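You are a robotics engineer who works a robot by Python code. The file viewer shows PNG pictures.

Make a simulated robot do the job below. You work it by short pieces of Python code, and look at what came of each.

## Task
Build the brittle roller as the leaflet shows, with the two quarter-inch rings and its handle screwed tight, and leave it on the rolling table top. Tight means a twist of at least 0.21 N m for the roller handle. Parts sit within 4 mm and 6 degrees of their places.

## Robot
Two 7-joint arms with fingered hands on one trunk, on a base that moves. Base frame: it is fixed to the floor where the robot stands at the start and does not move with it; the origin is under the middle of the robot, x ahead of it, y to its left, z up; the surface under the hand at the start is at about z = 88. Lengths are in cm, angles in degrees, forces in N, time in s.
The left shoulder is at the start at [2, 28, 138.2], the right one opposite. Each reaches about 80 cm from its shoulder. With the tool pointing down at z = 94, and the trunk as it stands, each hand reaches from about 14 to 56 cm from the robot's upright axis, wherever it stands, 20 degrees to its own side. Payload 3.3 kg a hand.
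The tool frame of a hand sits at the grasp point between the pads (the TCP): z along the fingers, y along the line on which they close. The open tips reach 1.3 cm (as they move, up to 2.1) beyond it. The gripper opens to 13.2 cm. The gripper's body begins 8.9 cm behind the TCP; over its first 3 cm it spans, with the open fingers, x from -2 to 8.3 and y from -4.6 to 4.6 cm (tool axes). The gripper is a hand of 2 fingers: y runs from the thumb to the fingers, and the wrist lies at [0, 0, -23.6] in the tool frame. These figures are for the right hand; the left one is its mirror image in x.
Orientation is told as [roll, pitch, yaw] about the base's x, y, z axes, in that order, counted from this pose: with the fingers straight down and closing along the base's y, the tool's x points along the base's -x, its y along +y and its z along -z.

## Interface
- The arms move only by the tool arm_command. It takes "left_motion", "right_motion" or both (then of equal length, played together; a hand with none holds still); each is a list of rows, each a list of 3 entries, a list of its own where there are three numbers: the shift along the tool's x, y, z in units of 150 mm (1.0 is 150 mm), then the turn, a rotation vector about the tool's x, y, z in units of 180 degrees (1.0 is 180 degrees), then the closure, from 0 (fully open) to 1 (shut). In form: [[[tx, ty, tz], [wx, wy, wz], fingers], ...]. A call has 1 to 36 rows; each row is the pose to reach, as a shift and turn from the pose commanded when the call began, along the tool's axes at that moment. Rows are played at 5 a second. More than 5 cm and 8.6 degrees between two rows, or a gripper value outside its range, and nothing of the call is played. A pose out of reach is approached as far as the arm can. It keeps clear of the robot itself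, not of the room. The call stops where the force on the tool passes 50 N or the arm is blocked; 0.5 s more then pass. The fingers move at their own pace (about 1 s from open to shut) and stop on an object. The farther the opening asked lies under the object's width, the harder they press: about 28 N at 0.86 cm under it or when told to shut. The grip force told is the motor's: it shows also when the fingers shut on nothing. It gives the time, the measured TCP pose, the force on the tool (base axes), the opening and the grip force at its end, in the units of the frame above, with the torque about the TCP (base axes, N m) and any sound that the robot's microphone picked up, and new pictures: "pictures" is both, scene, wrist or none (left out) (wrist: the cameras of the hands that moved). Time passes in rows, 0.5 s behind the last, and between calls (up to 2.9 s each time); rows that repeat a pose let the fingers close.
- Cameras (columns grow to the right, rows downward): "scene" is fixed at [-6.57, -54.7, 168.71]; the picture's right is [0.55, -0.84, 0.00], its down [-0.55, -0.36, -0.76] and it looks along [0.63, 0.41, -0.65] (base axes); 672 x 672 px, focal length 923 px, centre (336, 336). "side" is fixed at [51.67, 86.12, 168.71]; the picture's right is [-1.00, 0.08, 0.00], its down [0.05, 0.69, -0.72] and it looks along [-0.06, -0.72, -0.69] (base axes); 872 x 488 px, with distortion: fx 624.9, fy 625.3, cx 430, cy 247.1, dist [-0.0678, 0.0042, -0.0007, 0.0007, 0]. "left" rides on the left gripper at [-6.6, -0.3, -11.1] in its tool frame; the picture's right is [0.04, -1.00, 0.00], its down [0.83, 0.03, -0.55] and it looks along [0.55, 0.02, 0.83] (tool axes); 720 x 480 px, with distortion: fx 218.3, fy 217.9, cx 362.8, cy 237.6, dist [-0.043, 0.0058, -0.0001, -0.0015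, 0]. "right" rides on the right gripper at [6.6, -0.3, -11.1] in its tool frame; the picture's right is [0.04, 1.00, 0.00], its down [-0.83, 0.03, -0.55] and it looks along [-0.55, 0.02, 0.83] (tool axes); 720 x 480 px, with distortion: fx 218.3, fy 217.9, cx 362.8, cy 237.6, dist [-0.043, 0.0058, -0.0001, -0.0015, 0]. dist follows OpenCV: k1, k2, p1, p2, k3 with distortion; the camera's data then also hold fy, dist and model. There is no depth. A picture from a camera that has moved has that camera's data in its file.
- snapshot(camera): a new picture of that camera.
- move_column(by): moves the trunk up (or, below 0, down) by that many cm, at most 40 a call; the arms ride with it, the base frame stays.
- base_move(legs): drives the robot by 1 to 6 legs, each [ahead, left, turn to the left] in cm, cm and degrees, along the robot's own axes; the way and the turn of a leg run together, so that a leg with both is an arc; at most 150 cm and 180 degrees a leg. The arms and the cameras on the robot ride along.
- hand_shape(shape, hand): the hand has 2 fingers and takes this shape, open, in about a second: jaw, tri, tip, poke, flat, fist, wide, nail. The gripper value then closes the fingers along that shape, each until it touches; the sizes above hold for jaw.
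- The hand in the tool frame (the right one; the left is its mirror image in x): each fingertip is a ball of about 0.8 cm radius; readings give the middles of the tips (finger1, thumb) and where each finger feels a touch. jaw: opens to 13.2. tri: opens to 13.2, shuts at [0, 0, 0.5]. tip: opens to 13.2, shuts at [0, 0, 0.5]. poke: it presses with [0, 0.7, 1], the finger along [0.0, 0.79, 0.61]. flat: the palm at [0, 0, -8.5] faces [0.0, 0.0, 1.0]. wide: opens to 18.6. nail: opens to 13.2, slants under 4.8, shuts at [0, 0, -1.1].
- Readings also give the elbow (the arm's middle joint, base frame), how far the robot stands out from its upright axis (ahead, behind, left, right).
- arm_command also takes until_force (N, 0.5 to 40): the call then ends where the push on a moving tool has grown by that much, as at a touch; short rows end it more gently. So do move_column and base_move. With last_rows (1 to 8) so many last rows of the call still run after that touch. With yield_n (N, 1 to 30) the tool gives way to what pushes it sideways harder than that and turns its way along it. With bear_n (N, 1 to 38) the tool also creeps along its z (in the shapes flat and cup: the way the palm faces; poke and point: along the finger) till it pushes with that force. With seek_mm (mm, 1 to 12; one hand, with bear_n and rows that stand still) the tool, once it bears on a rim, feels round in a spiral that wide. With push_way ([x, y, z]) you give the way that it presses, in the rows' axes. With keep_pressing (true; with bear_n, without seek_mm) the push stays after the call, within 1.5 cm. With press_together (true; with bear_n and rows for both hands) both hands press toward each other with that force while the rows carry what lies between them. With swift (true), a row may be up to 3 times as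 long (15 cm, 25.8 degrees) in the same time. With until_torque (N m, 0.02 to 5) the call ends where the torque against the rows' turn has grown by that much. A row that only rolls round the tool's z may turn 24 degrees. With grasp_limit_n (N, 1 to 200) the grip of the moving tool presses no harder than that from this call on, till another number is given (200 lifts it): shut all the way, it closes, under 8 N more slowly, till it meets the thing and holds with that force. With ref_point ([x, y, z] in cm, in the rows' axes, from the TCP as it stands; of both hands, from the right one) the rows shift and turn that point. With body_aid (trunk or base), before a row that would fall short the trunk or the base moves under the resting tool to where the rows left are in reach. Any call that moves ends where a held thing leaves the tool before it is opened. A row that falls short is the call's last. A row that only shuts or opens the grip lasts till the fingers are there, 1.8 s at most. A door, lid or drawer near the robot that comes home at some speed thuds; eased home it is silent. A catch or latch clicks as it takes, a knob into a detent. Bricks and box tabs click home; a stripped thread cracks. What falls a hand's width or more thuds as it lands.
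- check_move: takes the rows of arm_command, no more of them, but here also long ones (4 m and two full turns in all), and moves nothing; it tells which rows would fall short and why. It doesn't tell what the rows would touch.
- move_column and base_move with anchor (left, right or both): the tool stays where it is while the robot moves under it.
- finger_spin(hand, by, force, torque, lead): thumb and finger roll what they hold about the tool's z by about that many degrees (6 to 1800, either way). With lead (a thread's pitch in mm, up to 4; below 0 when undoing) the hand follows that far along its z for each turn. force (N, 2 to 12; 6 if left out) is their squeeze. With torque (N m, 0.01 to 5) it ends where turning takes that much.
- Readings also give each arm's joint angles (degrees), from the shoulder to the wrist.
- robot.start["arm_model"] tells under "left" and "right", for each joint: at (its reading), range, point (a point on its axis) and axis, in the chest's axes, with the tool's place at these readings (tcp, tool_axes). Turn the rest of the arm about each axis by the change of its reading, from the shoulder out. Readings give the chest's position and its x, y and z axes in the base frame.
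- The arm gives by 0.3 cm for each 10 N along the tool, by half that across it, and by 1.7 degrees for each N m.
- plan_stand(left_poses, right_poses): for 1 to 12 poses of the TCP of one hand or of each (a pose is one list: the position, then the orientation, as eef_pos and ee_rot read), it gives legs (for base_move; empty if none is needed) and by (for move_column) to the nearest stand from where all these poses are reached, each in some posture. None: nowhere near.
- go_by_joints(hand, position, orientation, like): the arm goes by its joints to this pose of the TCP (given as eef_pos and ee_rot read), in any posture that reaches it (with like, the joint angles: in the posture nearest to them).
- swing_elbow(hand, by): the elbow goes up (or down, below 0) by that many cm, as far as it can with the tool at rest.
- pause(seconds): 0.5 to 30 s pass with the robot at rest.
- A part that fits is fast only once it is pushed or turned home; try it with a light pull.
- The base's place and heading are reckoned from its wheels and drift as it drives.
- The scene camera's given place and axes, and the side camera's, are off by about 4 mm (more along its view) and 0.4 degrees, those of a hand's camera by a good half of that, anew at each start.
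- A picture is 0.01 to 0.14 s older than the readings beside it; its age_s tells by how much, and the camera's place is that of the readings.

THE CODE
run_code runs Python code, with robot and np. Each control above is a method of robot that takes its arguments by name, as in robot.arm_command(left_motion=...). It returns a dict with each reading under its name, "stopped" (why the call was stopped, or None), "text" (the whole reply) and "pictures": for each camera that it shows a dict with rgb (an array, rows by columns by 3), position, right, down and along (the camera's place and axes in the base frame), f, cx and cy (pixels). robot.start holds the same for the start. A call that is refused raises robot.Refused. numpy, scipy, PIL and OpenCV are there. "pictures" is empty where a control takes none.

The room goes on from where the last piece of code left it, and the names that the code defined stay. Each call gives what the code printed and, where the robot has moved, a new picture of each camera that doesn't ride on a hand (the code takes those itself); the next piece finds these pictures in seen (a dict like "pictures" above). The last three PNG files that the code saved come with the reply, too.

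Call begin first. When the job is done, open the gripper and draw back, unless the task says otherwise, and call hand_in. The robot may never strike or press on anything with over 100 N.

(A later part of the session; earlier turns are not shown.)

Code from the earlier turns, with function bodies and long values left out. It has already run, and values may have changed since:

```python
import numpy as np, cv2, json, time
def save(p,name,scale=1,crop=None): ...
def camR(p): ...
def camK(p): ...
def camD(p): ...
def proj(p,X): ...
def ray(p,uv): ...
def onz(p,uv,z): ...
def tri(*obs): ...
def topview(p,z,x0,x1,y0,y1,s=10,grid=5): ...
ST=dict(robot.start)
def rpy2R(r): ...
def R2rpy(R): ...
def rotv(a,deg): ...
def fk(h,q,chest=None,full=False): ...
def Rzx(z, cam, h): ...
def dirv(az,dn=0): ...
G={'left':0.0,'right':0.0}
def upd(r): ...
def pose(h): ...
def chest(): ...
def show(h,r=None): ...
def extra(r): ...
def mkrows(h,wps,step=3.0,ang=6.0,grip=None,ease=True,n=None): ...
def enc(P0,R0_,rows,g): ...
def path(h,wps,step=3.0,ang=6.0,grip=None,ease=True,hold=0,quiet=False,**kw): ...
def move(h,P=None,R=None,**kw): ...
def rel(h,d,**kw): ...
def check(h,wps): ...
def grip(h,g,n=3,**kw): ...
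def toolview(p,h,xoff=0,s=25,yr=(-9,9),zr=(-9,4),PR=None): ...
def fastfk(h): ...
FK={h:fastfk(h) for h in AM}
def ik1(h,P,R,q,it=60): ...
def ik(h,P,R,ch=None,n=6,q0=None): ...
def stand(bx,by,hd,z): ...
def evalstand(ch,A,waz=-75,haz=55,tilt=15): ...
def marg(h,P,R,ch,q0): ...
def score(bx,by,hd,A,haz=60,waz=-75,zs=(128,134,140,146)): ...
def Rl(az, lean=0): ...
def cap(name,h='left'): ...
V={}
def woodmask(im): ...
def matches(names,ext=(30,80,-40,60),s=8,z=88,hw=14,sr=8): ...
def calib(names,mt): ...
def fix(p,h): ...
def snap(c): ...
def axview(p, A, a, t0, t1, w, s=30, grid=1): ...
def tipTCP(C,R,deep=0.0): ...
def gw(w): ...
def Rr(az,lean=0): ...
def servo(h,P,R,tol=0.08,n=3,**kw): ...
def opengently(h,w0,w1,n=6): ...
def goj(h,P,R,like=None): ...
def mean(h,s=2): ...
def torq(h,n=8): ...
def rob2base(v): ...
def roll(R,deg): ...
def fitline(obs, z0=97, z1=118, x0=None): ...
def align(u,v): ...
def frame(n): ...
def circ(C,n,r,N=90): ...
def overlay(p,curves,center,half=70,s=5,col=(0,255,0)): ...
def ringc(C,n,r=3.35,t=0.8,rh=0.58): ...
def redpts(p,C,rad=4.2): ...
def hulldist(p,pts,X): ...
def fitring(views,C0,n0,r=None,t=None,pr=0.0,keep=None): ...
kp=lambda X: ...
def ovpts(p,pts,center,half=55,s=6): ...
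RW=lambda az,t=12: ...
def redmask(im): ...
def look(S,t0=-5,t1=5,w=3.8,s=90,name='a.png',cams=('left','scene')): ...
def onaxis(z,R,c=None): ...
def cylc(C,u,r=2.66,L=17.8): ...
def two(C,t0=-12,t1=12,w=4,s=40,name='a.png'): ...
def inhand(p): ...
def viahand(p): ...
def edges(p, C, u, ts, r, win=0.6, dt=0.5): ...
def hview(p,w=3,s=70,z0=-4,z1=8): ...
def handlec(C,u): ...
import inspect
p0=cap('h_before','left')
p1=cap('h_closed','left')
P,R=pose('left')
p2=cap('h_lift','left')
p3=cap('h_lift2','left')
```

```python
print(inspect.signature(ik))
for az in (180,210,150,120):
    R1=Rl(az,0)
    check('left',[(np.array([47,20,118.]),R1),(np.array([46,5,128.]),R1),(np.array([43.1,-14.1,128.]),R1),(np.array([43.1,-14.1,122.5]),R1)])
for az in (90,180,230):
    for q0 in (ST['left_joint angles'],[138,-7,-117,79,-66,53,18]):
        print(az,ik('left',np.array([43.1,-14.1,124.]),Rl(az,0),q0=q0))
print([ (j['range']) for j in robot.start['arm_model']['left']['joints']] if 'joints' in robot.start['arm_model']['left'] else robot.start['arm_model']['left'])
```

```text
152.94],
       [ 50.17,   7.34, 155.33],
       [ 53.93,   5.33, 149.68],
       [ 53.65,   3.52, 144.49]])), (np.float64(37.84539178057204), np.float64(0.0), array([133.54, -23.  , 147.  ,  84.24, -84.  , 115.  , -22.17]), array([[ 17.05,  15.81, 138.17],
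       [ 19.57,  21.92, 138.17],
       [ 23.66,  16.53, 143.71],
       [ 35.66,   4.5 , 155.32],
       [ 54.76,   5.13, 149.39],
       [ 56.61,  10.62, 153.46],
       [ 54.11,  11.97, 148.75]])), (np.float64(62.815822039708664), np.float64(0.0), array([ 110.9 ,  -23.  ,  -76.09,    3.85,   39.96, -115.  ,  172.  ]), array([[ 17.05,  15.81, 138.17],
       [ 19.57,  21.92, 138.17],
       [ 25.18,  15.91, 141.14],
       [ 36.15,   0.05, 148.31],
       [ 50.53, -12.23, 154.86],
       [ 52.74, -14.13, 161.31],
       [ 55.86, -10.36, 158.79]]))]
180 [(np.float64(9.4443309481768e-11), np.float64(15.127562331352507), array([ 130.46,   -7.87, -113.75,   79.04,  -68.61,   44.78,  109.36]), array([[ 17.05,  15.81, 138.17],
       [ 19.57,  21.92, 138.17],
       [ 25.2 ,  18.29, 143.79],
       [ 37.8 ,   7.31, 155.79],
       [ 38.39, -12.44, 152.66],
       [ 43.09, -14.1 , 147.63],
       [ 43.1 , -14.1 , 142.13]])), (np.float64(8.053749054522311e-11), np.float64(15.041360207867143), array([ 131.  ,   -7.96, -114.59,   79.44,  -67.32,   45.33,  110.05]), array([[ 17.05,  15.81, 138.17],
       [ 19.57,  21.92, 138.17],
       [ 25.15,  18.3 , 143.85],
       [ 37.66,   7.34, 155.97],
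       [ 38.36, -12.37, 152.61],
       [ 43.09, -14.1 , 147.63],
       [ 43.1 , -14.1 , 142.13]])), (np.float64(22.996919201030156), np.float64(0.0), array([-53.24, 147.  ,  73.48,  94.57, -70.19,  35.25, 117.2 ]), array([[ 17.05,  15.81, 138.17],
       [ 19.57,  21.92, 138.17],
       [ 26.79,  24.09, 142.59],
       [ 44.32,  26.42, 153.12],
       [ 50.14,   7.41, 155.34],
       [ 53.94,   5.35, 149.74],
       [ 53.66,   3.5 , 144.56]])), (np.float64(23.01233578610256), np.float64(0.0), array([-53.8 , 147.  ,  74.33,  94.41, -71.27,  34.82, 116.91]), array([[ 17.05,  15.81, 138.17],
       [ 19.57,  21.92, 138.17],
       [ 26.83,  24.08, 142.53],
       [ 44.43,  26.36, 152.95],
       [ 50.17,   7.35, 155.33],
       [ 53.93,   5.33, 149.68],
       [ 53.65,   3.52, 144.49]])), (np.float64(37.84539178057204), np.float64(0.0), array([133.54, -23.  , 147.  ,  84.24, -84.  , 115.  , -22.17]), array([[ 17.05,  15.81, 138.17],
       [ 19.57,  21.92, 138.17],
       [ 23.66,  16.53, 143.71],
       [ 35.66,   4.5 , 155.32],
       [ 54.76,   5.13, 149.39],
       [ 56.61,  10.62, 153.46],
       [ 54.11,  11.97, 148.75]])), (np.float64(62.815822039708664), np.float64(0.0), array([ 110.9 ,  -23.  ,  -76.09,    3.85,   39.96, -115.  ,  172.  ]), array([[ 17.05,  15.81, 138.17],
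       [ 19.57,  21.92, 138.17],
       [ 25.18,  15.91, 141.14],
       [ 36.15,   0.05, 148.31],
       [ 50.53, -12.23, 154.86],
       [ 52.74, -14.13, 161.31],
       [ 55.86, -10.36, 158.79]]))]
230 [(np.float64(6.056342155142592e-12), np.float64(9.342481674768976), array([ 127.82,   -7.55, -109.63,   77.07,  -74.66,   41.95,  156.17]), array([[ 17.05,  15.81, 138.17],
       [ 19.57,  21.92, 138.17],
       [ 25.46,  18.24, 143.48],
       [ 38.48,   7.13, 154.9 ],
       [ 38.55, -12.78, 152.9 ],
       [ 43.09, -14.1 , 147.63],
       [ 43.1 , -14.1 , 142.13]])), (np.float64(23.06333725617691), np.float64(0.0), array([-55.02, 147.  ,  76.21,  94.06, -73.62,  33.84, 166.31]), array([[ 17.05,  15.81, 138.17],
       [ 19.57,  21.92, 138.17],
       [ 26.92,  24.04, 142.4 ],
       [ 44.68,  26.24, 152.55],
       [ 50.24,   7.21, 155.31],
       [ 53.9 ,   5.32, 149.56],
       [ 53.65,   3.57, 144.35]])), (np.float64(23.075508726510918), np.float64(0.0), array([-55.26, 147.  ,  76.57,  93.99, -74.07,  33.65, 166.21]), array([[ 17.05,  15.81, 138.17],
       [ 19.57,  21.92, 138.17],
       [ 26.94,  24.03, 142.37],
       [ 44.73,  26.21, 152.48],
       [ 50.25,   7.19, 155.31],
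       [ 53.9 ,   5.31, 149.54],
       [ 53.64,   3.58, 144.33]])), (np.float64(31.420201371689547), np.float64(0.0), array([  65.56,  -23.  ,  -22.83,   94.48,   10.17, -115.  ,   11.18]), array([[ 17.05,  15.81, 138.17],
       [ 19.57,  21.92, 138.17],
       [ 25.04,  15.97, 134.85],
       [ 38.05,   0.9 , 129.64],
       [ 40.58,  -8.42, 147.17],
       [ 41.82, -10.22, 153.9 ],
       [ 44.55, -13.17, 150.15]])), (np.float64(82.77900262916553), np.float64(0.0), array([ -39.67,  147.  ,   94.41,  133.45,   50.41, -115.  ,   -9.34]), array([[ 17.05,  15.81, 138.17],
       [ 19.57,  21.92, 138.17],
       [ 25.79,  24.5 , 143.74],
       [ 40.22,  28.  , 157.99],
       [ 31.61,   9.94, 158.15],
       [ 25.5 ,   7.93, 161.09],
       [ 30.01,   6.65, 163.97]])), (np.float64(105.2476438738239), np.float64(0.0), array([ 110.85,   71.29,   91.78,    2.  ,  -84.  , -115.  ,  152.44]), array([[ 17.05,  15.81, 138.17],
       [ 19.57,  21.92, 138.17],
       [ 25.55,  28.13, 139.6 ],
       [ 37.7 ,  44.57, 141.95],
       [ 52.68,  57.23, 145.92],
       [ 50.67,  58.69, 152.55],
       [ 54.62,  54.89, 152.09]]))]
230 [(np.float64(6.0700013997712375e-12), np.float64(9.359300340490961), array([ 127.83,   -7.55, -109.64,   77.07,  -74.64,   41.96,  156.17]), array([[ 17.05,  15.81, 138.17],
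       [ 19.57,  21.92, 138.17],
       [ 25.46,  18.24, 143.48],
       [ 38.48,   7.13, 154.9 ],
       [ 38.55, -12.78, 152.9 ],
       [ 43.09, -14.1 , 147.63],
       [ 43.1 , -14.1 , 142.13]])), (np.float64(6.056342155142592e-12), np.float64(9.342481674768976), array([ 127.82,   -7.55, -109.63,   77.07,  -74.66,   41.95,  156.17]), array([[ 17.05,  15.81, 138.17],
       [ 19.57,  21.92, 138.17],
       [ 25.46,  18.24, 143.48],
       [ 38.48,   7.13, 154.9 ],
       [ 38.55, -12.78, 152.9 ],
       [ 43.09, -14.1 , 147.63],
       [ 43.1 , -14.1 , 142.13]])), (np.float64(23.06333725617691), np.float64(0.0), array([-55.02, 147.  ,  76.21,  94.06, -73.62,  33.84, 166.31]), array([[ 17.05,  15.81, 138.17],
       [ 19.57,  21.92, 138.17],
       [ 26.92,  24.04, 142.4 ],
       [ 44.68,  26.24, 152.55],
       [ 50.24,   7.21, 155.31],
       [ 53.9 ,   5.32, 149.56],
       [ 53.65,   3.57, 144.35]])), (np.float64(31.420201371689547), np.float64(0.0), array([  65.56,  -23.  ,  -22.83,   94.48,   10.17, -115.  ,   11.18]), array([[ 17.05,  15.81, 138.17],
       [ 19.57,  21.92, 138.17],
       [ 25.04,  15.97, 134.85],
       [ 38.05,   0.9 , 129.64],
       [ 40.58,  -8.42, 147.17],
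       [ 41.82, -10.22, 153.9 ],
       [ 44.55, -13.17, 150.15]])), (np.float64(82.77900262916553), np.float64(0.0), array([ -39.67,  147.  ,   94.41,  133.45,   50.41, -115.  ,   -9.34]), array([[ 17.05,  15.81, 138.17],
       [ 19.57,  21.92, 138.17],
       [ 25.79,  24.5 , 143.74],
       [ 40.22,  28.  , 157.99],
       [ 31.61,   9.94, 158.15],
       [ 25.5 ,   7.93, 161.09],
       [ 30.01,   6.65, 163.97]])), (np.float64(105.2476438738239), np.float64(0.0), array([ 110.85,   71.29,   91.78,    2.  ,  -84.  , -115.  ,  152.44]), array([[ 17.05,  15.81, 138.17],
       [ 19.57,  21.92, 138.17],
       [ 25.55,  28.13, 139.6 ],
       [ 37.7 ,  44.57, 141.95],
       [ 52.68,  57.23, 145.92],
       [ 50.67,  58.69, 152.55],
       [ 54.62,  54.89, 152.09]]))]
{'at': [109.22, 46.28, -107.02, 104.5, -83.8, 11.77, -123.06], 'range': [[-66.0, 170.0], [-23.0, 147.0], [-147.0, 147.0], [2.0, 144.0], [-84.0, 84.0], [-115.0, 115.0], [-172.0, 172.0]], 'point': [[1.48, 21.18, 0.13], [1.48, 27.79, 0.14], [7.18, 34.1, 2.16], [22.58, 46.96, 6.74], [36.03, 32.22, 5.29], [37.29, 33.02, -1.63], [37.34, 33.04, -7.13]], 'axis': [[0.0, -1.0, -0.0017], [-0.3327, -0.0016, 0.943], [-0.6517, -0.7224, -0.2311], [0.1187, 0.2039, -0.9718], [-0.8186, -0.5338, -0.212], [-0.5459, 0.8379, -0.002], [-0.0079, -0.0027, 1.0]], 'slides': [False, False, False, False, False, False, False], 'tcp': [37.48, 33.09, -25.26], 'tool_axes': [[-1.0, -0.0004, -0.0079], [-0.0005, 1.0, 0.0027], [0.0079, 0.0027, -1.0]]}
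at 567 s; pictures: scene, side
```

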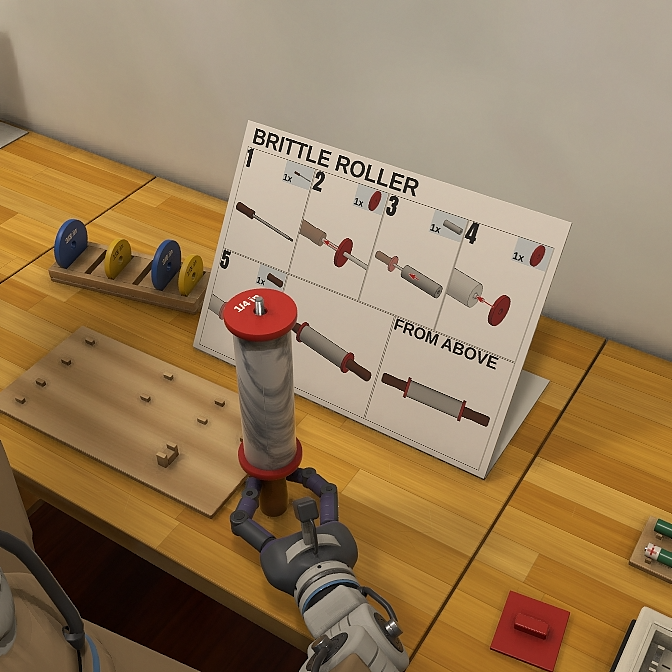

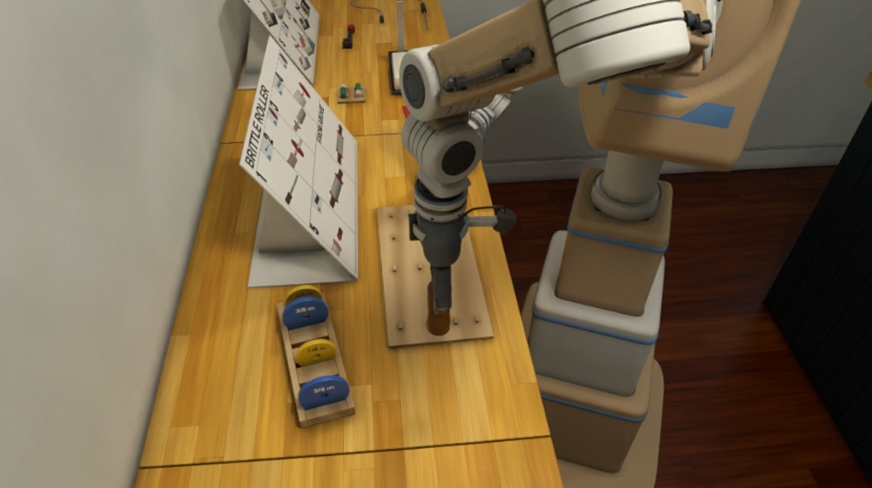

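```python
for az in (180,):
    R1=Rl(az,0)
    check('left',[(np.array([47,20,118.]),R1),(np.array([46,5,128.]),R1),(np.array([43.1,-14.1,128.]),R1),(np.array([43.1,-14.1,122.5]),R1)])
def ik1(h,P,R,q0,n=2):
    for s in ik(h,np.array(P,float),R,q0=q0)[:n]: print('  err %.1f marg %.1f'%(s[0],s[1]),s[2].round(0))
for P in ([46,32,108],[46,25,115],[46,18,120],[46,10,124],[45,0,128]):
    print(P); ik1('left',P,Rl(180,0),[131,-8,-114,79,-67,45,110],3)
```

```text
9 left hand would fall short: row 5, 6, 7, 8, 9 (row 5: joint 2, 5 at its end (1 is at the shoulder); short by 1.9 cm and 0.0 degrees; another posture of the arm reaches the last pose; with body_aid the robot looks for a place from which the rows are in reach)
left fingertips at the last pose, as now bent (base frame): [[43.1, -16.1, 121.9], [43.1, -12.0, 122.0]]
[46, 32, 108]
Traceback (most recent call last):
  File "code10", line 25, in ik
    e,m,q,ps=ik1(h,Pl,Rl,s); out.append((e,m,q,c+ps@C.T))
             ~~~^^^^^^^^^^^
  File "code90", line 5, in ik1
    for s in ik(h,np.array(P,float),R,q0=q0)[:n]: print('  err %.1f marg %.1f'%(s[0],s[1]),s[2].round(0))
             ~~^^^^^^^^^^^^^^^^^^^^^^^^^^^^^
  File "code10", line 25, in ik
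    e,m,q,ps=ik1(h,Pl,Rl,s); out.append((e,m,q,c+ps@C.T))
             ~~~^^^^^^^^^^^
  File "code90", line 5, in ik1
    for s in ik(h,np.array(P,float),R,q0=q0)[:n]: print('  err %.1f marg %.1f'%(s[0],s[1]),s[2].round(0))
             ~~^^^^^^^^^^^^^^^^^^^^^^^^^^^^^
RecursionError: maximum recursion depth exceeded
at 567 s; pictures: scene, side
```

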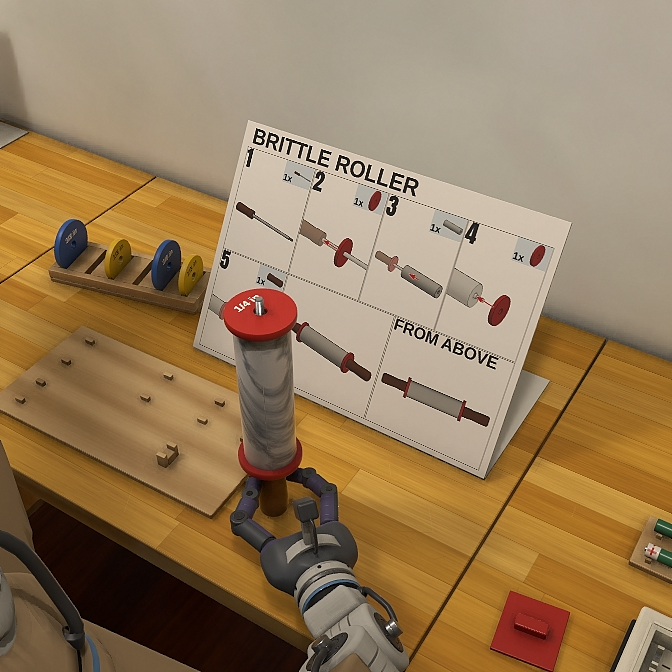

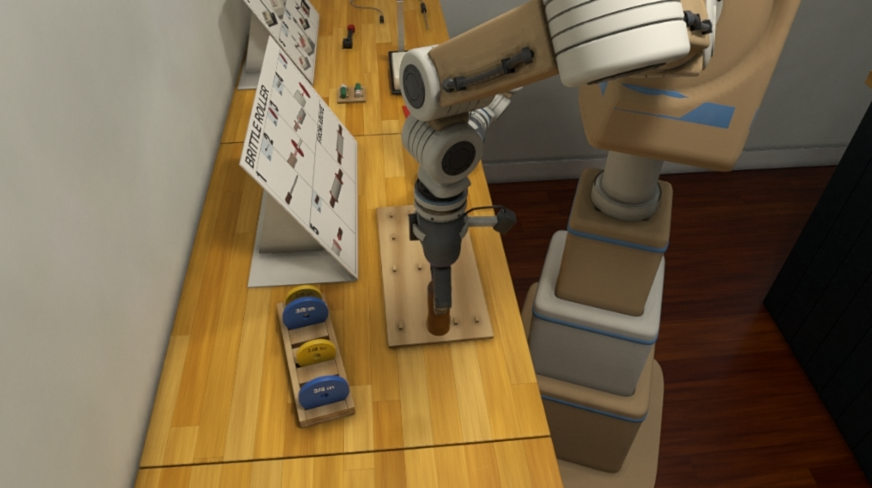

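```python
import linecache
src=''.join(linecache.getlines('code10'))
s=src[src.index('def ik1'):src.index('def ik(h')]; exec(s)
def pik(h,P,R,q0,n=2):
    for s in ik(h,np.array(P,float),R,q0=q0)[:n]: print('  err %.1f marg %.1f'%(s[0],s[1]),s[2].round(0),'el',s[3][3].round(0))
for P in ([46,32,108],[46,25,112],[48,18,112],[48,12,116],[46,10,124],[45,0,128]):
    print(P); pik('left',P,Rl(180,0),[131,-8,-114,79,-67,45,110],3)
```

```text
[46, 32, 108]
  err 0.0 marg 15.3 [117.   3. 116. 129.  53.   6.  75.] el [ 45.  16. 150.]
  err 0.0 marg 15.3 [-13. 118. -13. 129. -53.   6.  63.] el [ 35.  44. 150.]
  err 0.0 marg 15.2 [-13. 119. -14. 129. -51.   6.  63.] el [ 35.  44. 151.]
[46, 25, 112]
  err 0.0 marg 9.3 [-23. 125.  11. 135. -56.  12.  81.] el [ 37.  40. 153.]
  err 0.0 marg 9.3 [-23. 125.  10. 135. -56.  12.  81.] el [ 37.  40. 153.]
  err 0.0 marg 9.3 [125. -13. 119. 135.  53.  12.  86.] el [ 41.   9. 154.]
[48, 18, 112]
  err 0.0 marg 13.2 [-40. 134.  30. 129. -55.  13.  92.] el [ 42.  35. 153.]
  err 0.0 marg 13.1 [-40. 134.  30. 129. -55.  13.  92.] el [ 42.  34. 153.]
  err 0.0 marg 6.0 [ 121.   58. -119.  128.  -78.   11.   90.] el [ 43.  37. 146.]
[48, 12, 116]
  err 0.0 marg 9.6 [ 126.   44. -118.  125.  -74.   20.   99.] el [ 44.  32. 150.]
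  err 0.0 marg 9.4 [ 126.   45. -118.  125.  -75.   20.   99.] el [ 44.  32. 150.]
  err 0.0 marg 5.2 [-42. 142.  44. 126. -59.  22. 101.] el [ 42.  30. 155.]
[46, 10, 124]
  err 0.0 marg 8.9 [ 140.   39. -117.  124.  -75.   35.  103.] el [ 41.  31. 156.]
  err 0.0 marg 8.7 [ 140.   39. -116.  124.  -75.   35.  103.] el [ 41.  31. 156.]
  err 0.0 marg 2.0 [-32. 145.  51. 124. -64.  37. 104.] el [ 39.  30. 159.]
[45, 0, 128]
  err 0.0 marg 13.4 [ 141.   19. -114.  107.  -71.   44.  107.] el [ 40.  21. 159.]
  err 0.0 marg 13.1 [ 141.   19. -114.  107.  -71.   44.  107.] el [ 40.  21. 159.]
  err 7.5 marg 0.0 [-43. 147.  71. 107. -76.  42. 107.] el [ 41.  28. 157.]
at 567 s; pictures: none, as the robot has not moved
```

```python
c,C=chest(); q0=np.array(ST['left_joint angles'])
def simj(q0,q1,n=7):
    for t in np.linspace(0,1,n):
        p,r,ps,_=FK['left'](q0+(q1-q0)*t); print('  ',(c+C@p).round(1),(C@r)[:,2].round(2),'el',(c+C@ps[3]).round(0))
for P in ([48,14,115],[50,22,110],[46,14,122]):
    sols=[s for s in ik('left',np.array(P,float),Rl(180,0),q0=[126,44,-118,125,-74,20,99]) if s[0]<0.1 and s[2][0]>60 and s[2][2]<0]
    print(P,[s[2].round(0) for s in sols[:1]])
    if sols: simj(q0,sols[0][2])
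```

```text
[48, 14, 115] [array([ 125.,   49., -119.,  126.,  -76.,   17.,   97.])]
   [ 45.6  31.8 107.9] [ 0.01 -0.   -1.  ] el [ 35.  44. 150.]
   [ 44.1  29.3 106.6] [-0.01 -0.18 -0.98] el [ 31.  48. 145.]
   [ 43.   22.9 105.7] [-0.07 -0.36 -0.93] el [ 32.  48. 139.]
   [ 42.3  15.8 106.4] [-0.16 -0.45 -0.88] el [ 36.  46. 136.]
   [ 42.   11.2 108.3] [-0.22 -0.41 -0.89] el [ 41.  42. 136.]
   [ 43.7  10.6 110.7] [-0.18 -0.24 -0.95] el [ 44.  38. 141.]
   [ 48.  14. 115.] [ 0.  0. -1.] el [ 44.  34. 149.]
[50, 22, 110] [array([ 117.,   65., -119.,  122.,  -81.,    7.,   78.])]
   [ 45.6  31.8 107.9] [ 0.01 -0.   -1.  ] el [ 35.  44. 150.]
   [ 44.6  32.2 106.9] [ 0.01 -0.1  -0.99] el [ 31.  47. 147.]
   [ 43.7  29.1 105.1] [-0.03 -0.22 -0.98] el [ 31.  49. 142.]
   [ 43.5  24.5 104.2] [-0.08 -0.29 -0.95] el [ 33.  48. 138.]
   [ 44.2  20.8 104.6] [-0.12 -0.29 -0.95] el [ 36.  46. 137.]
   [ 46.3  19.7 106.4] [-0.1  -0.18 -0.98] el [ 40.  43. 139.]
   [ 50.  22. 110.] [ 0.  0. -1.] el [ 42.  40. 144.]
[46, 14, 122] [array([ 140.,   47., -118.,  129.,  -78.,   31.,   99.])]
   [ 45.6  31.8 107.9] [ 0.01 -0.   -1.  ] el [ 35.  44. 150.]
   [ 44.2  28.1 107.5] [-0.02 -0.22 -0.98] el [ 31.  48. 145.]
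   [ 43.2  20.7 108. ] [-0.08 -0.43 -0.9 ] el [ 32.  48. 139.]
   [ 42.2  13.4 110.3] [-0.19 -0.51 -0.84] el [ 36.  46. 136.]
   [ 41.5   9.4 113.5] [-0.26 -0.44 -0.86] el [ 41.  42. 138.]
   [ 42.6   9.8 116.8] [-0.2  -0.25 -0.95] el [ 43.  38. 145.]
   [ 46.  14. 122.] [ 0.  0. -1.] el [ 41.  34. 154.]
at 567 s; pictures: none, as the robot has not moved
```

```python
goj('left',[48,14,115],Rl(180,0),like=[125,49,-119,126,-76,17,97])
p3=cap('h_lift3','left'); print(ST['left_fingertips'],ST.get('left_touch'))
R1=Rl(180,0)
check('left',[(np.array([46,7,124.]),R1),(np.array([45,-3,128.]),R1),(np.array([43.1,-14.1,128.]),R1),(np.array([43.1,-14.1,122.5]),R1)])
save(p3['rgb'][60:420,180:540],'a.png',2)
```

```text
Traceback (most recent call last):
  File "code94", line 1, in <module>
    goj('left',[48,14,115],Rl(180,0),like=[125,49,-119,126,-76,17,97])
    ~~~^^^^^^^^^^^^^^^^^^^^^^^^^^^^^^^^^^^^^^^^^^^^^^^^^^^^^^^^^^^^^^^
  File "code27", line 5, in goj
    r=upd(robot.go_by_joints(hand=h,position=[float(a) for a in P],orientation=[float(a) for a in R2rpy(R)],**kw)); extra(r); show(h,r); return r
          ~~~~~~~~~~~~~~~~~~^^^^^^^^^^^^^^^^^^^^^^^^^^^^^^^^^^^^^^^^^^^^^^^^^^^^^^^^^^^^^^^^^^^^^^^^^^^^^^^^^^^^^
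Refused: it found no way there; nothing moved
at 567 s; pictures: scene, side
```

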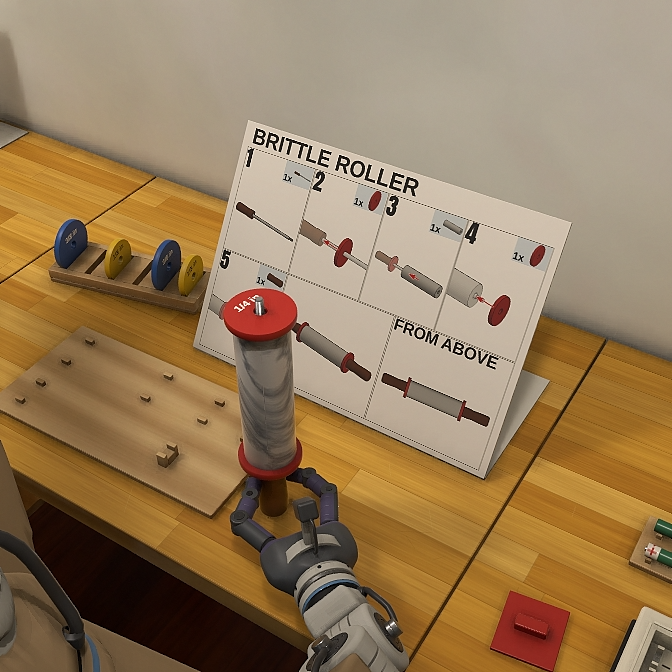

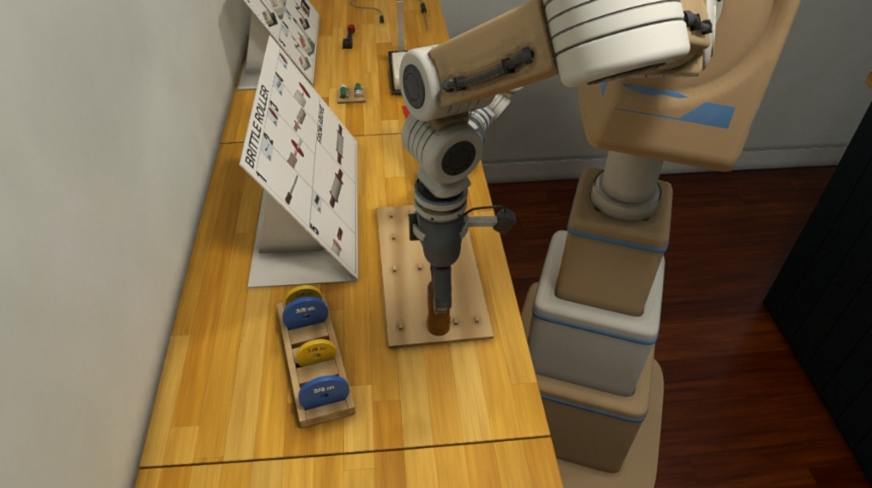

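```python
ok=False
for P in ([48,24,106],[50,22,110],[48,18,108],[47,14,112],[46,14,122]):
    sols=[s for s in ik('left',np.array(P,float),Rl(180,0),q0=[110,60,-118,125,-74,10,90]) if s[0]<0.1 and s[2][0]>60 and s[2][2]<0]
    if not sols: print(P,'none'); continue
    print(P,sols[0][2].round(0)); simj(q0,sols[0][2],5)
    try:
        goj('left',P,Rl(180,0),like=sols[0][2]); ok=True; break
    except robot.Refused as e: print(e)
p3=cap('h_lift3','left'); print(ST['left_fingertips'],ST.get('left_touch'))
save(p3['rgb'][60:420,180:540],'a.png',2)
```

```text
[48, 24, 106] [ 105.   71. -113.  125.  -80.   -1.   75.]
   [ 45.6  31.8 107.9] [ 0.01 -0.   -1.  ] el [ 35.  44. 150.]
   [ 43.9  32.3 105.9] [ 0.   -0.11 -0.99] el [ 31.  48. 145.]
   [ 42.9  27.6 103.4] [-0.05 -0.21 -0.98] el [ 32.  49. 139.]
   [ 43.9  23.3 103.2] [-0.08 -0.19 -0.98] el [ 36.  46. 137.]
   [ 48.  24. 106.] [ 0.  0. -1.] el [ 41.  42. 140.]
it found no way there; nothing moved
[50, 22, 110] [ 117.   65. -119.  122.  -81.    7.   78.]
   [ 45.6  31.8 107.9] [ 0.01 -0.   -1.  ] el [ 35.  44. 150.]
   [ 44.  31. 106.] [-0.01 -0.16 -0.99] el [ 31.  48. 144.]
   [ 43.5  24.5 104.2] [-0.08 -0.29 -0.95] el [ 33.  48. 138.]
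   [ 45.   19.9 105.3] [-0.12 -0.25 -0.96] el [ 38.  44. 137.]
   [ 50.  22. 110.] [ 0.  0. -1.] el [ 42.  40. 144.]
it found no way there; nothing moved
[48, 18, 108] [ 111.   58. -117.  127.  -76.    3.   89.]
   [ 45.6  31.8 107.9] [ 0.01 -0.   -1.  ] el [ 35.  44. 150.]
   [ 43.4  29.4 105.2] [-0.02 -0.19 -0.98] el [ 31.  48. 143.]
   [ 42.1  21.5 103.3] [-0.11 -0.33 -0.94] el [ 34.  47. 137.]
   [ 42.8  16.1 104.2] [-0.15 -0.27 -0.95] el [ 40.  43. 136.]
   [ 48.  18. 108.] [ 0.  0. -1.] el [ 44.  37. 143.]
it found no way there; nothing moved
[47, 14, 112] [ 119.   49. -118.  129.  -75.   11.   99.]
   [ 45.6  31.8 107.9] [ 0.01 -0.   -1.  ] el [ 35.  44. 150.]
   [ 43.1  26.8 105.5] [-0.04 -0.26 -0.96] el [ 31.  48. 142.]
   [ 41.6  16.5 105.2] [-0.15 -0.43 -0.89] el [ 35.  46. 136.]
   [ 41.6  10.8 107.4] [-0.21 -0.32 -0.92] el [ 42.  40. 137.]
   [ 47.  14. 112.] [ 0.  0. -1.] el [ 45.  34. 147.]
it found no way there; nothing moved
[46, 14, 122] [ 140.   47. -118.  129.  -78.   31.   99.]
   [ 45.6  31.8 107.9] [ 0.01 -0.   -1.  ] el [ 35.  44. 150.]
   [ 43.7  24.7 107.5] [-0.04 -0.33 -0.94] el [ 31.  49. 142.]
   [ 42.2  13.4 110.3] [-0.19 -0.51 -0.84] el [ 36.  46. 136.]
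   [ 41.7   9.  115.1] [-0.25 -0.36 -0.9 ] el [ 43.  40. 141.]
   [ 46.  14. 122.] [ 0.  0. -1.] el [ 41.  34. 154.]
it found no way there; nothing moved
[[-0.02, 1.96, 0.49], [0.0, -2.07, 0.31]] [[-0.04, 1.57, 0.47], [-0.02, -1.46, 0.4]]
at 567 s; pictures: scene, side, a.png
```

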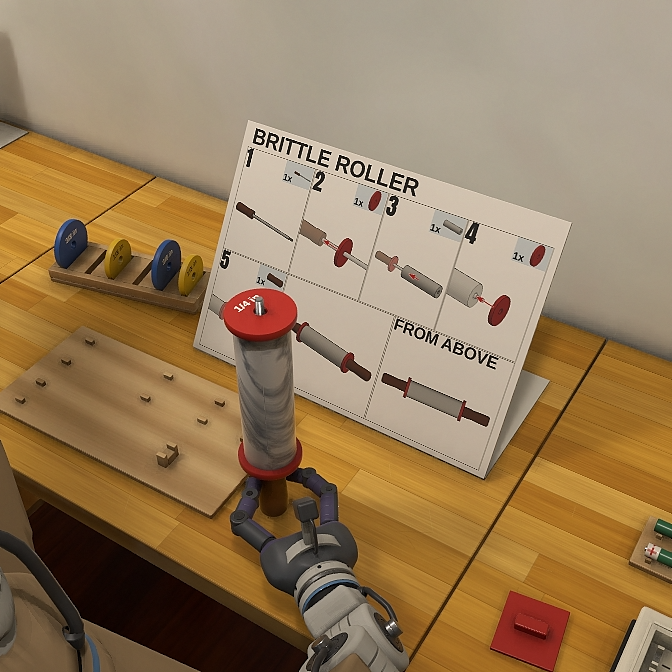

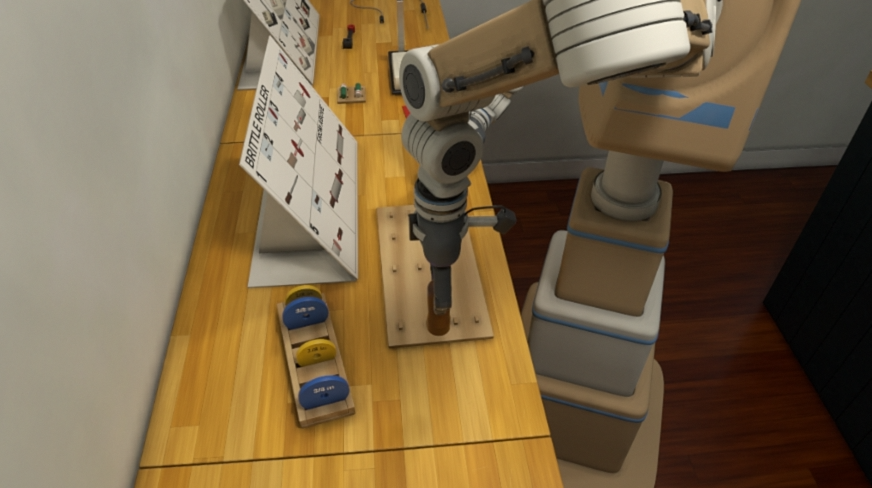

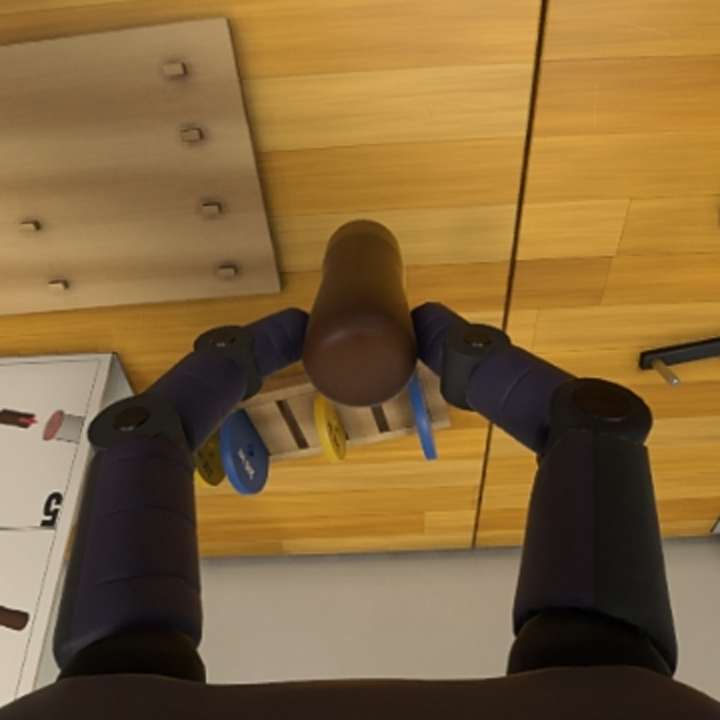

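```python
for P in ([44,30,101],[46,24,102],[44,20,102],[46,31.8,107.7]):
    print(P); pik('left',P,Rl(180,0),[100,75,-113,125,-74,-10,70],4)
check('left',[(np.array([44,30,101.]),None)])
```

```text
[44, 30, 101]
  err 0.0 marg 15.5 [102.   1. 122. 128.  57.  -9.  79.] el [ 47.  14. 143.]
  err 0.0 marg 15.2 [-37. 112.  -0. 129. -48.  -9.  65.] el [ 38.  43. 145.]
  err 0.0 marg 15.1 [-38. 114.  -2. 129. -45.  -8.  66.] el [ 38.  43. 146.]
  err 0.0 marg 7.8 [ 74.  86. -92. 128. -76. -12.  62.] el [ 35.  47. 137.]
[46, 24, 102]
  err 0.0 marg 15.1 [-51. 127.  14. 128. -43.  -5.  80.] el [ 43.  37. 147.]
  err 0.0 marg 15.0 [-51. 127.  14. 128. -43.  -5.  80.] el [ 43.  37. 147.]
  err 0.0 marg 11.2 [105. -12. 125. 128.  56.  -7.  93.] el [ 44.   8. 144.]
  err 0.0 marg 7.4 [  91.   72. -108.  127.  -77.   -9.   76.] el [ 40.  42. 138.]
[44, 20, 102]
  err 0.0 marg 9.2 [  94.   64. -112.  132.  -75.  -11.   89.] el [ 43.  39. 138.]
  err 0.0 marg 9.0 [-57. 134.  22. 133. -43.  -9.  91.] el [ 45.  34. 147.]
  err 0.0 marg 9.0 [-57. 134.  22. 133. -43.  -9.  91.] el [ 45.  34. 147.]
  err 0.0 marg 8.4 [  93.   64. -111.  132.  -76.  -11.   89.] el [ 43.  39. 138.]
[46, 31.8, 107.7]
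  err 0.0 marg 15.3 [117.   3. 116. 129.  53.   5.  76.] el [ 46.  15. 150.]
  err 0.0 marg 15.3 [-14. 118. -12. 129. -53.   5.  63.] el [ 35.  44. 150.]
  err 0.0 marg 15.2 [-14. 119. -13. 129. -51.   5.  64.] el [ 35.  43. 151.]
  err 5.2 marg 0.0 [ 90.  89. -89. 127. -84.   1.  60.] el [ 34.  48. 138.]
1 every row is in reach
left fingertips at the last pose, as now bent (base frame): [[44.0, 28.1, 100.5], [44.0, 32.2, 100.6]]
at 567 s; pictures: scene, side
```

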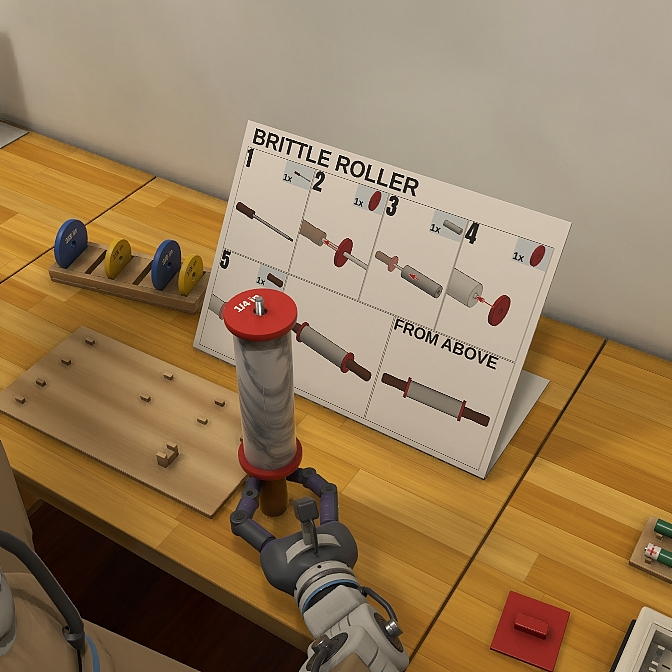

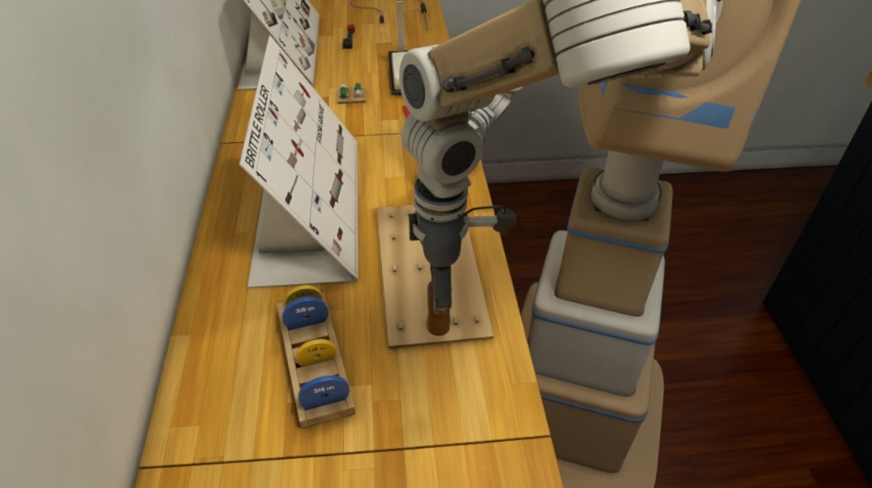

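```python
path('left',[(np.array([44,31,100.]),Rl(180,0))],step=2.5)
r=upd(robot.swing_elbow(hand='left',by=-12)); print(r['text'][:300]); show('left',r)
```

```text
| left joints allow a turn about the tool's z of: [240.0, -110.0]
left pos [44.01, 31.13, 99.93] rot [0.1, 0.0, 179.8] F [-0.3, 0.0, -0.6] T [-0.03, -0.01, -0.02] w 2.71 gf 19.9 q [-35.7, 109.6, -3.0, 128.0, -48.0, -9.8, 62.3] el [37.15, 44.54, 144.1] 
time_s: 570.4
left_eef_pos: [43.96, 31.13, 99.95]
left_ee_rot: [0.1, 0.0, 179.8]
left_contact_force: [-1.0, -0.3, 0.0]
left_ft_torque: [0.01, -0.01, 0.0]
left_grip_width: 2.71
left_grasp_force: 19.0
left_shape: jaw
left_fingertips: [[-0.02, 1.96, 0.49], [0.0, -2.07, 0.31]]
left_touch: [[-0.01, 1.61,
left pos [43.96, 31.13, 99.95] rot [0.1, 0.0, 179.8] F [-1.0, -0.3, 0.0] T [0.01, -0.01, 0.0] w 2.71 gf 19.0 q [-53.5, 93.4, 31.1, 127.5, -70.6, -11.9, 60.0] el [34.67, 47.07, 137.63]
at 570 s; pictures: scene, side
```

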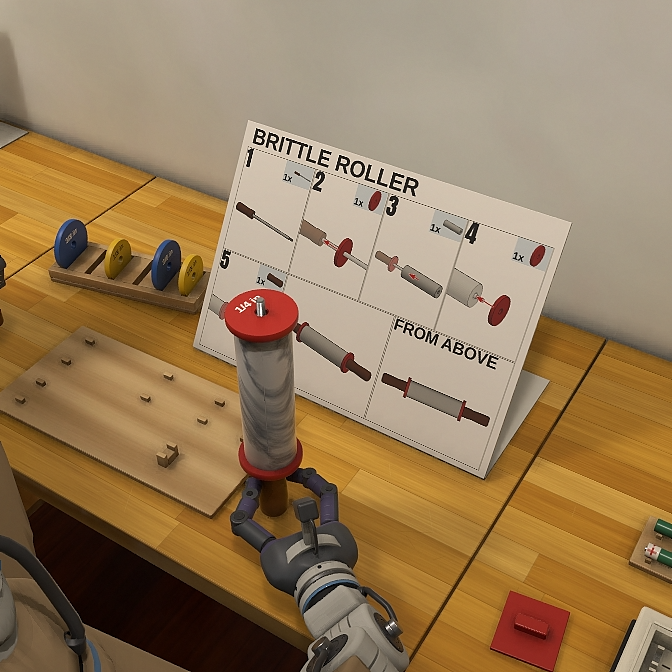

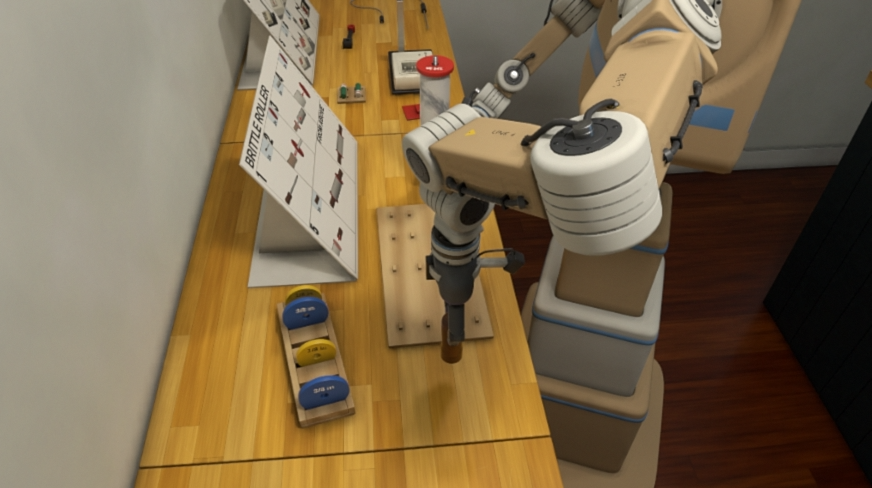

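```python
q0=np.array(ST['left_joint angles']); c,C=chest()
for P in ([44,28,102],[44,24,103],[44,31,100]):
    sols=[s for s in ik('left',np.array(P,float),Rl(180,0),q0=[80,80,-100,128,-76,-12,66]) if s[0]<0.1 and s[2][0]>40 and s[2][2]<0]
    if not sols: print(P,'none'); continue
    print(P,sols[0][2].round(0)); simj(q0,sols[0][2],5)
    try:
        goj('left',P,Rl(180,0),like=sols[0][2]); ok=True; break
    except robot.Refused as e: print(e)
p3=cap('h_lift3','left'); print(ST['left_fingertips'],ST.get('left_touch'))
save(p3['rgb'][60:420,180:540],'a.png',2)
```

```text
[44, 28, 102] [ 81.  83. -96. 131. -80. -10.  70.]
   [ 43.7  31.1 100.3] [ 0.  0. -1.] el [ 34.  47. 138.]
   [ 43.1  31.4 100.5] [-0.   -0.01 -1.  ] el [ 33.  48. 137.]
   [ 42.6  29.9 100.4] [-0.02 -0.04 -1.  ] el [ 33.  48. 136.]
   [ 42.8  28.2 100.8] [-0.02 -0.05 -1.  ] el [ 35.  47. 135.]
   [ 44.  28. 102.] [-0.  0. -1.] el [ 36.  46. 137.]
left pos [43.98, 28.04, 102.01] rot [0.2, -0.3, 179.8] F [-0.2, 0.0, -1.1] T [0.01, -0.01, -0.01] w 2.71 gf 19.8 q [71.6, 83.2, -85.6, 131.6, -80.8, -10.7, 69.8] el [36.18, 46.2, 136.55] 
[[-0.02, 1.96, 0.49], [0.0, -2.07, 0.31]] [[0.0, 1.64, 0.56], [-0.04, -1.46, 0.42]]
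at 574 s; pictures: scene, side, a.png
```

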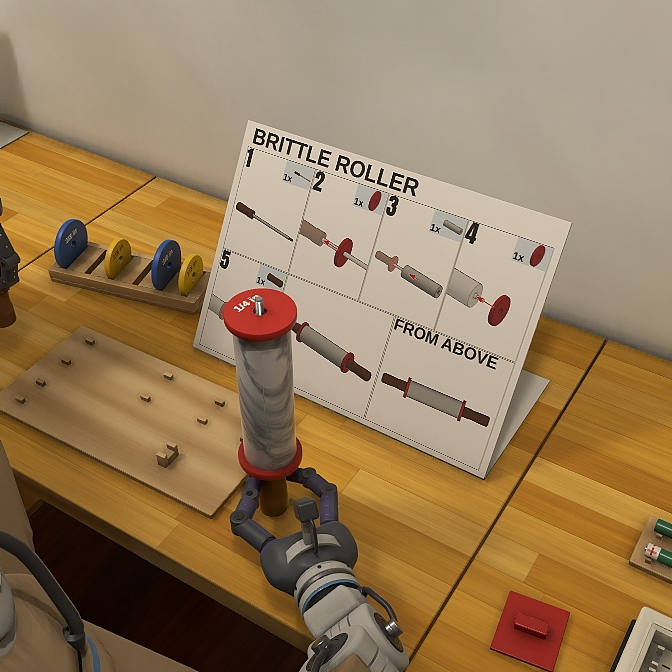

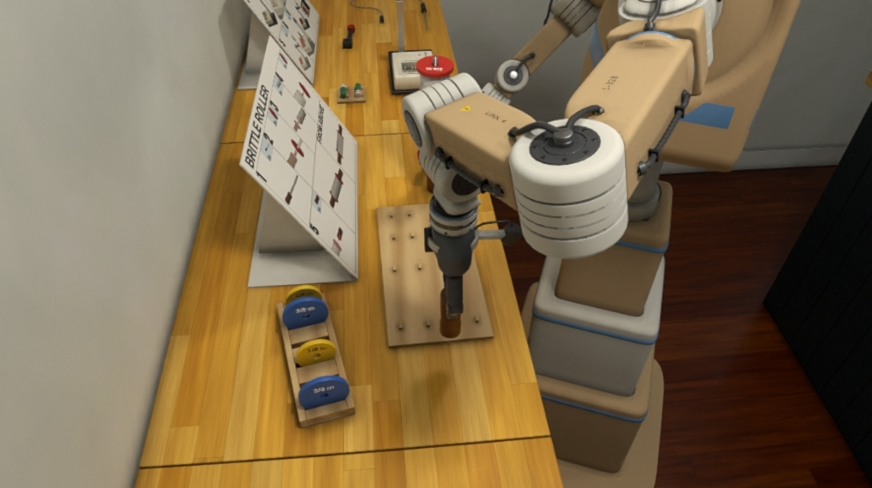

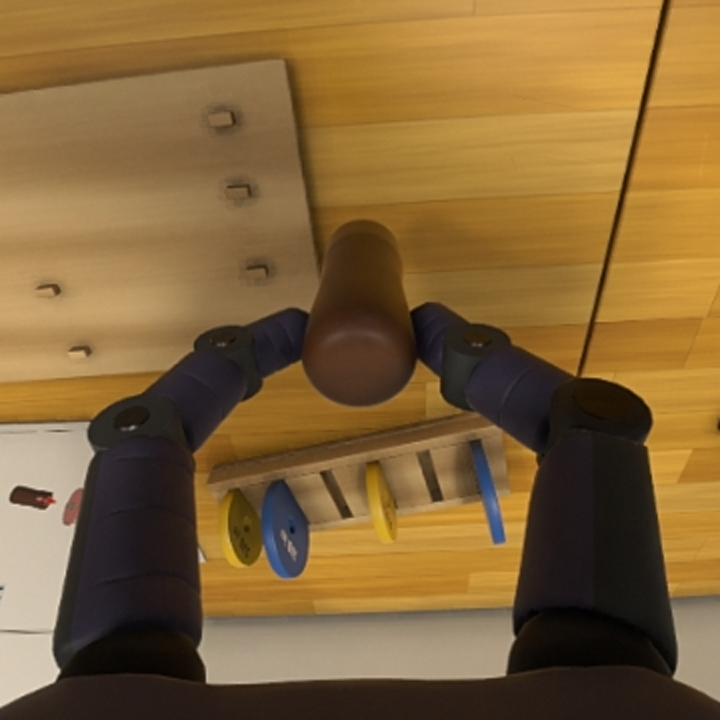

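```python
R1=Rl(180,0)
w=[(np.array([46,16,103.]),R1),(np.array([47,10,112.]),R1),(np.array([46,5,124.]),R1),(np.array([45,-3,128.]),R1)]
r=check('left',w+[(np.array([43.1,-14.1,128.]),R1),(np.array([43.1,-14.1,122.5]),R1)])
if 'every row' in r['text']:
    path('left',w[:1],step=2); path('left',w[1:],step=2)
    show('right')
```

```text
11 every row is in reach
left fingertips at the last pose, as now bent (base frame): [[43.2, -16.2, 121.8], [43.2, -12.1, 121.9]]
   | left joints allow a turn about the tool's z of: [260.0, -70.0]
left pos [46.01, 15.8, 102.95] rot [-0.1, 0.1, -180.0] F [0.2, 0.5, -0.2] T [-0.04, -0.04, 0.03] w 2.71 gf 19.9 q [99.2, 53.5, -114.6, 128.5, -73.2, -6.6, 95.2] el [46.02, 35.13, 139.71] 
   | left joints allow a turn about the tool's z of: [290.0, -60.0]
left pos [45.09, -2.86, 128.03] rot [0.0, 0.1, 180.0] F [0.7, 0.3, -0.1] T [-0.02, 0.0, 0.0] w 2.71 gf 19.8 q [140.7, 13.6, -113.8, 102.2, -69.4, 45.4, 108.9] el [39.19, 18.87, 159.74] 
right pos [42.87, -14.38, 93.07] rot [-0.7, 82.9, -125.8] F [0.3, 0.4, -1.3] T [0.02, 0.01, 0.01] w 2.76 gf 27.8 q [30.9, 17.8, -78.7, 57.0, -5.2, 37.9, 120.1] el [10.24, -41.4, 113.4]
at 582 s; pictures: scene, side
```

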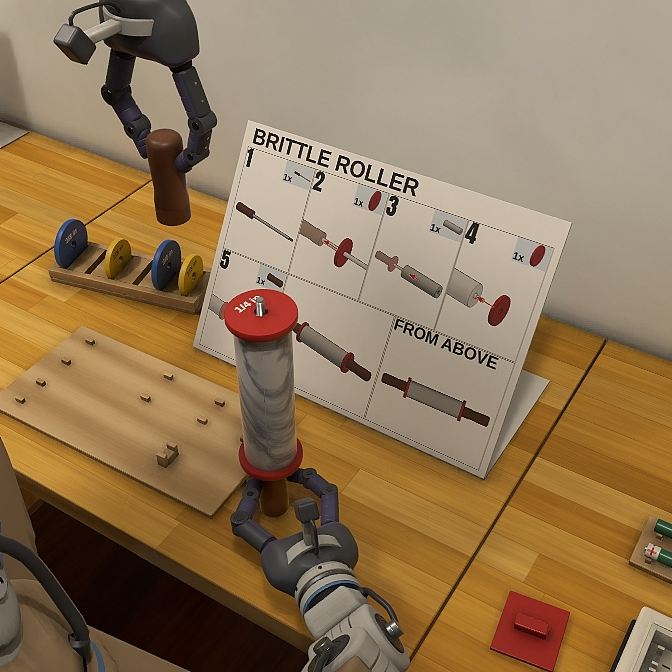

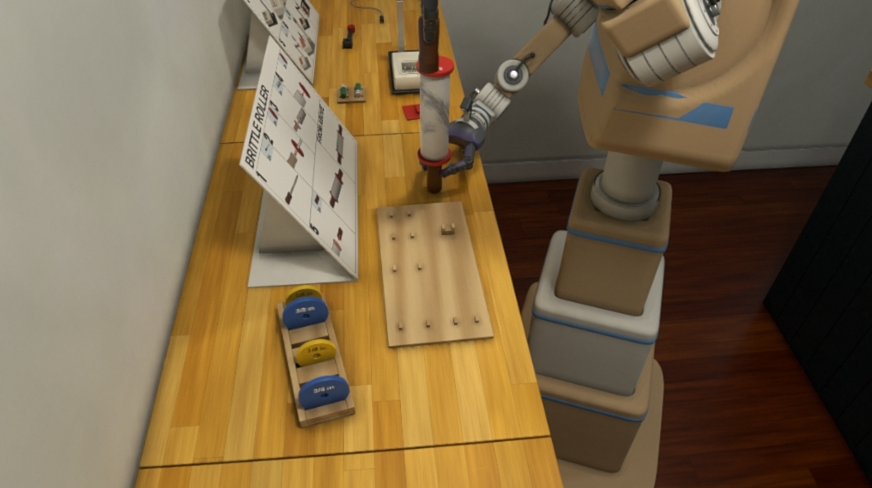

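```python
cap('pre1','left')
S=np.array([43.1,-14.1,117.6])
path('left',[(np.array([43.1,-14.1,128.]),R1),(np.array([43.1,-14.1,126.5]),R1)],step=1.5)
look(S,-3,10,3.8,65,'a.png',cams=('left','scene','side'))
save(np.hstack([V['pre1']['rgb'],V['last_left']['rgb']]),'b.png')
```

```text
| left joints allow a turn about the tool's z of: [310.0, -70.0]
left pos [43.11, -14.22, 126.47] rot [0.0, 0.1, 180.0] F [0.6, 0.1, -1.0] T [-0.02, 0.02, 0.02] w 2.71 gf 20.1 q [135.0, -8.9, -114.4, 77.3, -69.3, 49.8, 108.0] el [36.46, 7.82, 157.33] 
left b [ 0.04  1.   -0.  ] u0 247.0
scene b [-0.63  0.77  0.  ] u0 247.0
side b [ 1.   -0.09  0.  ] u0 247.0
at 585 s; pictures: scene, side, a.png, b.png
```

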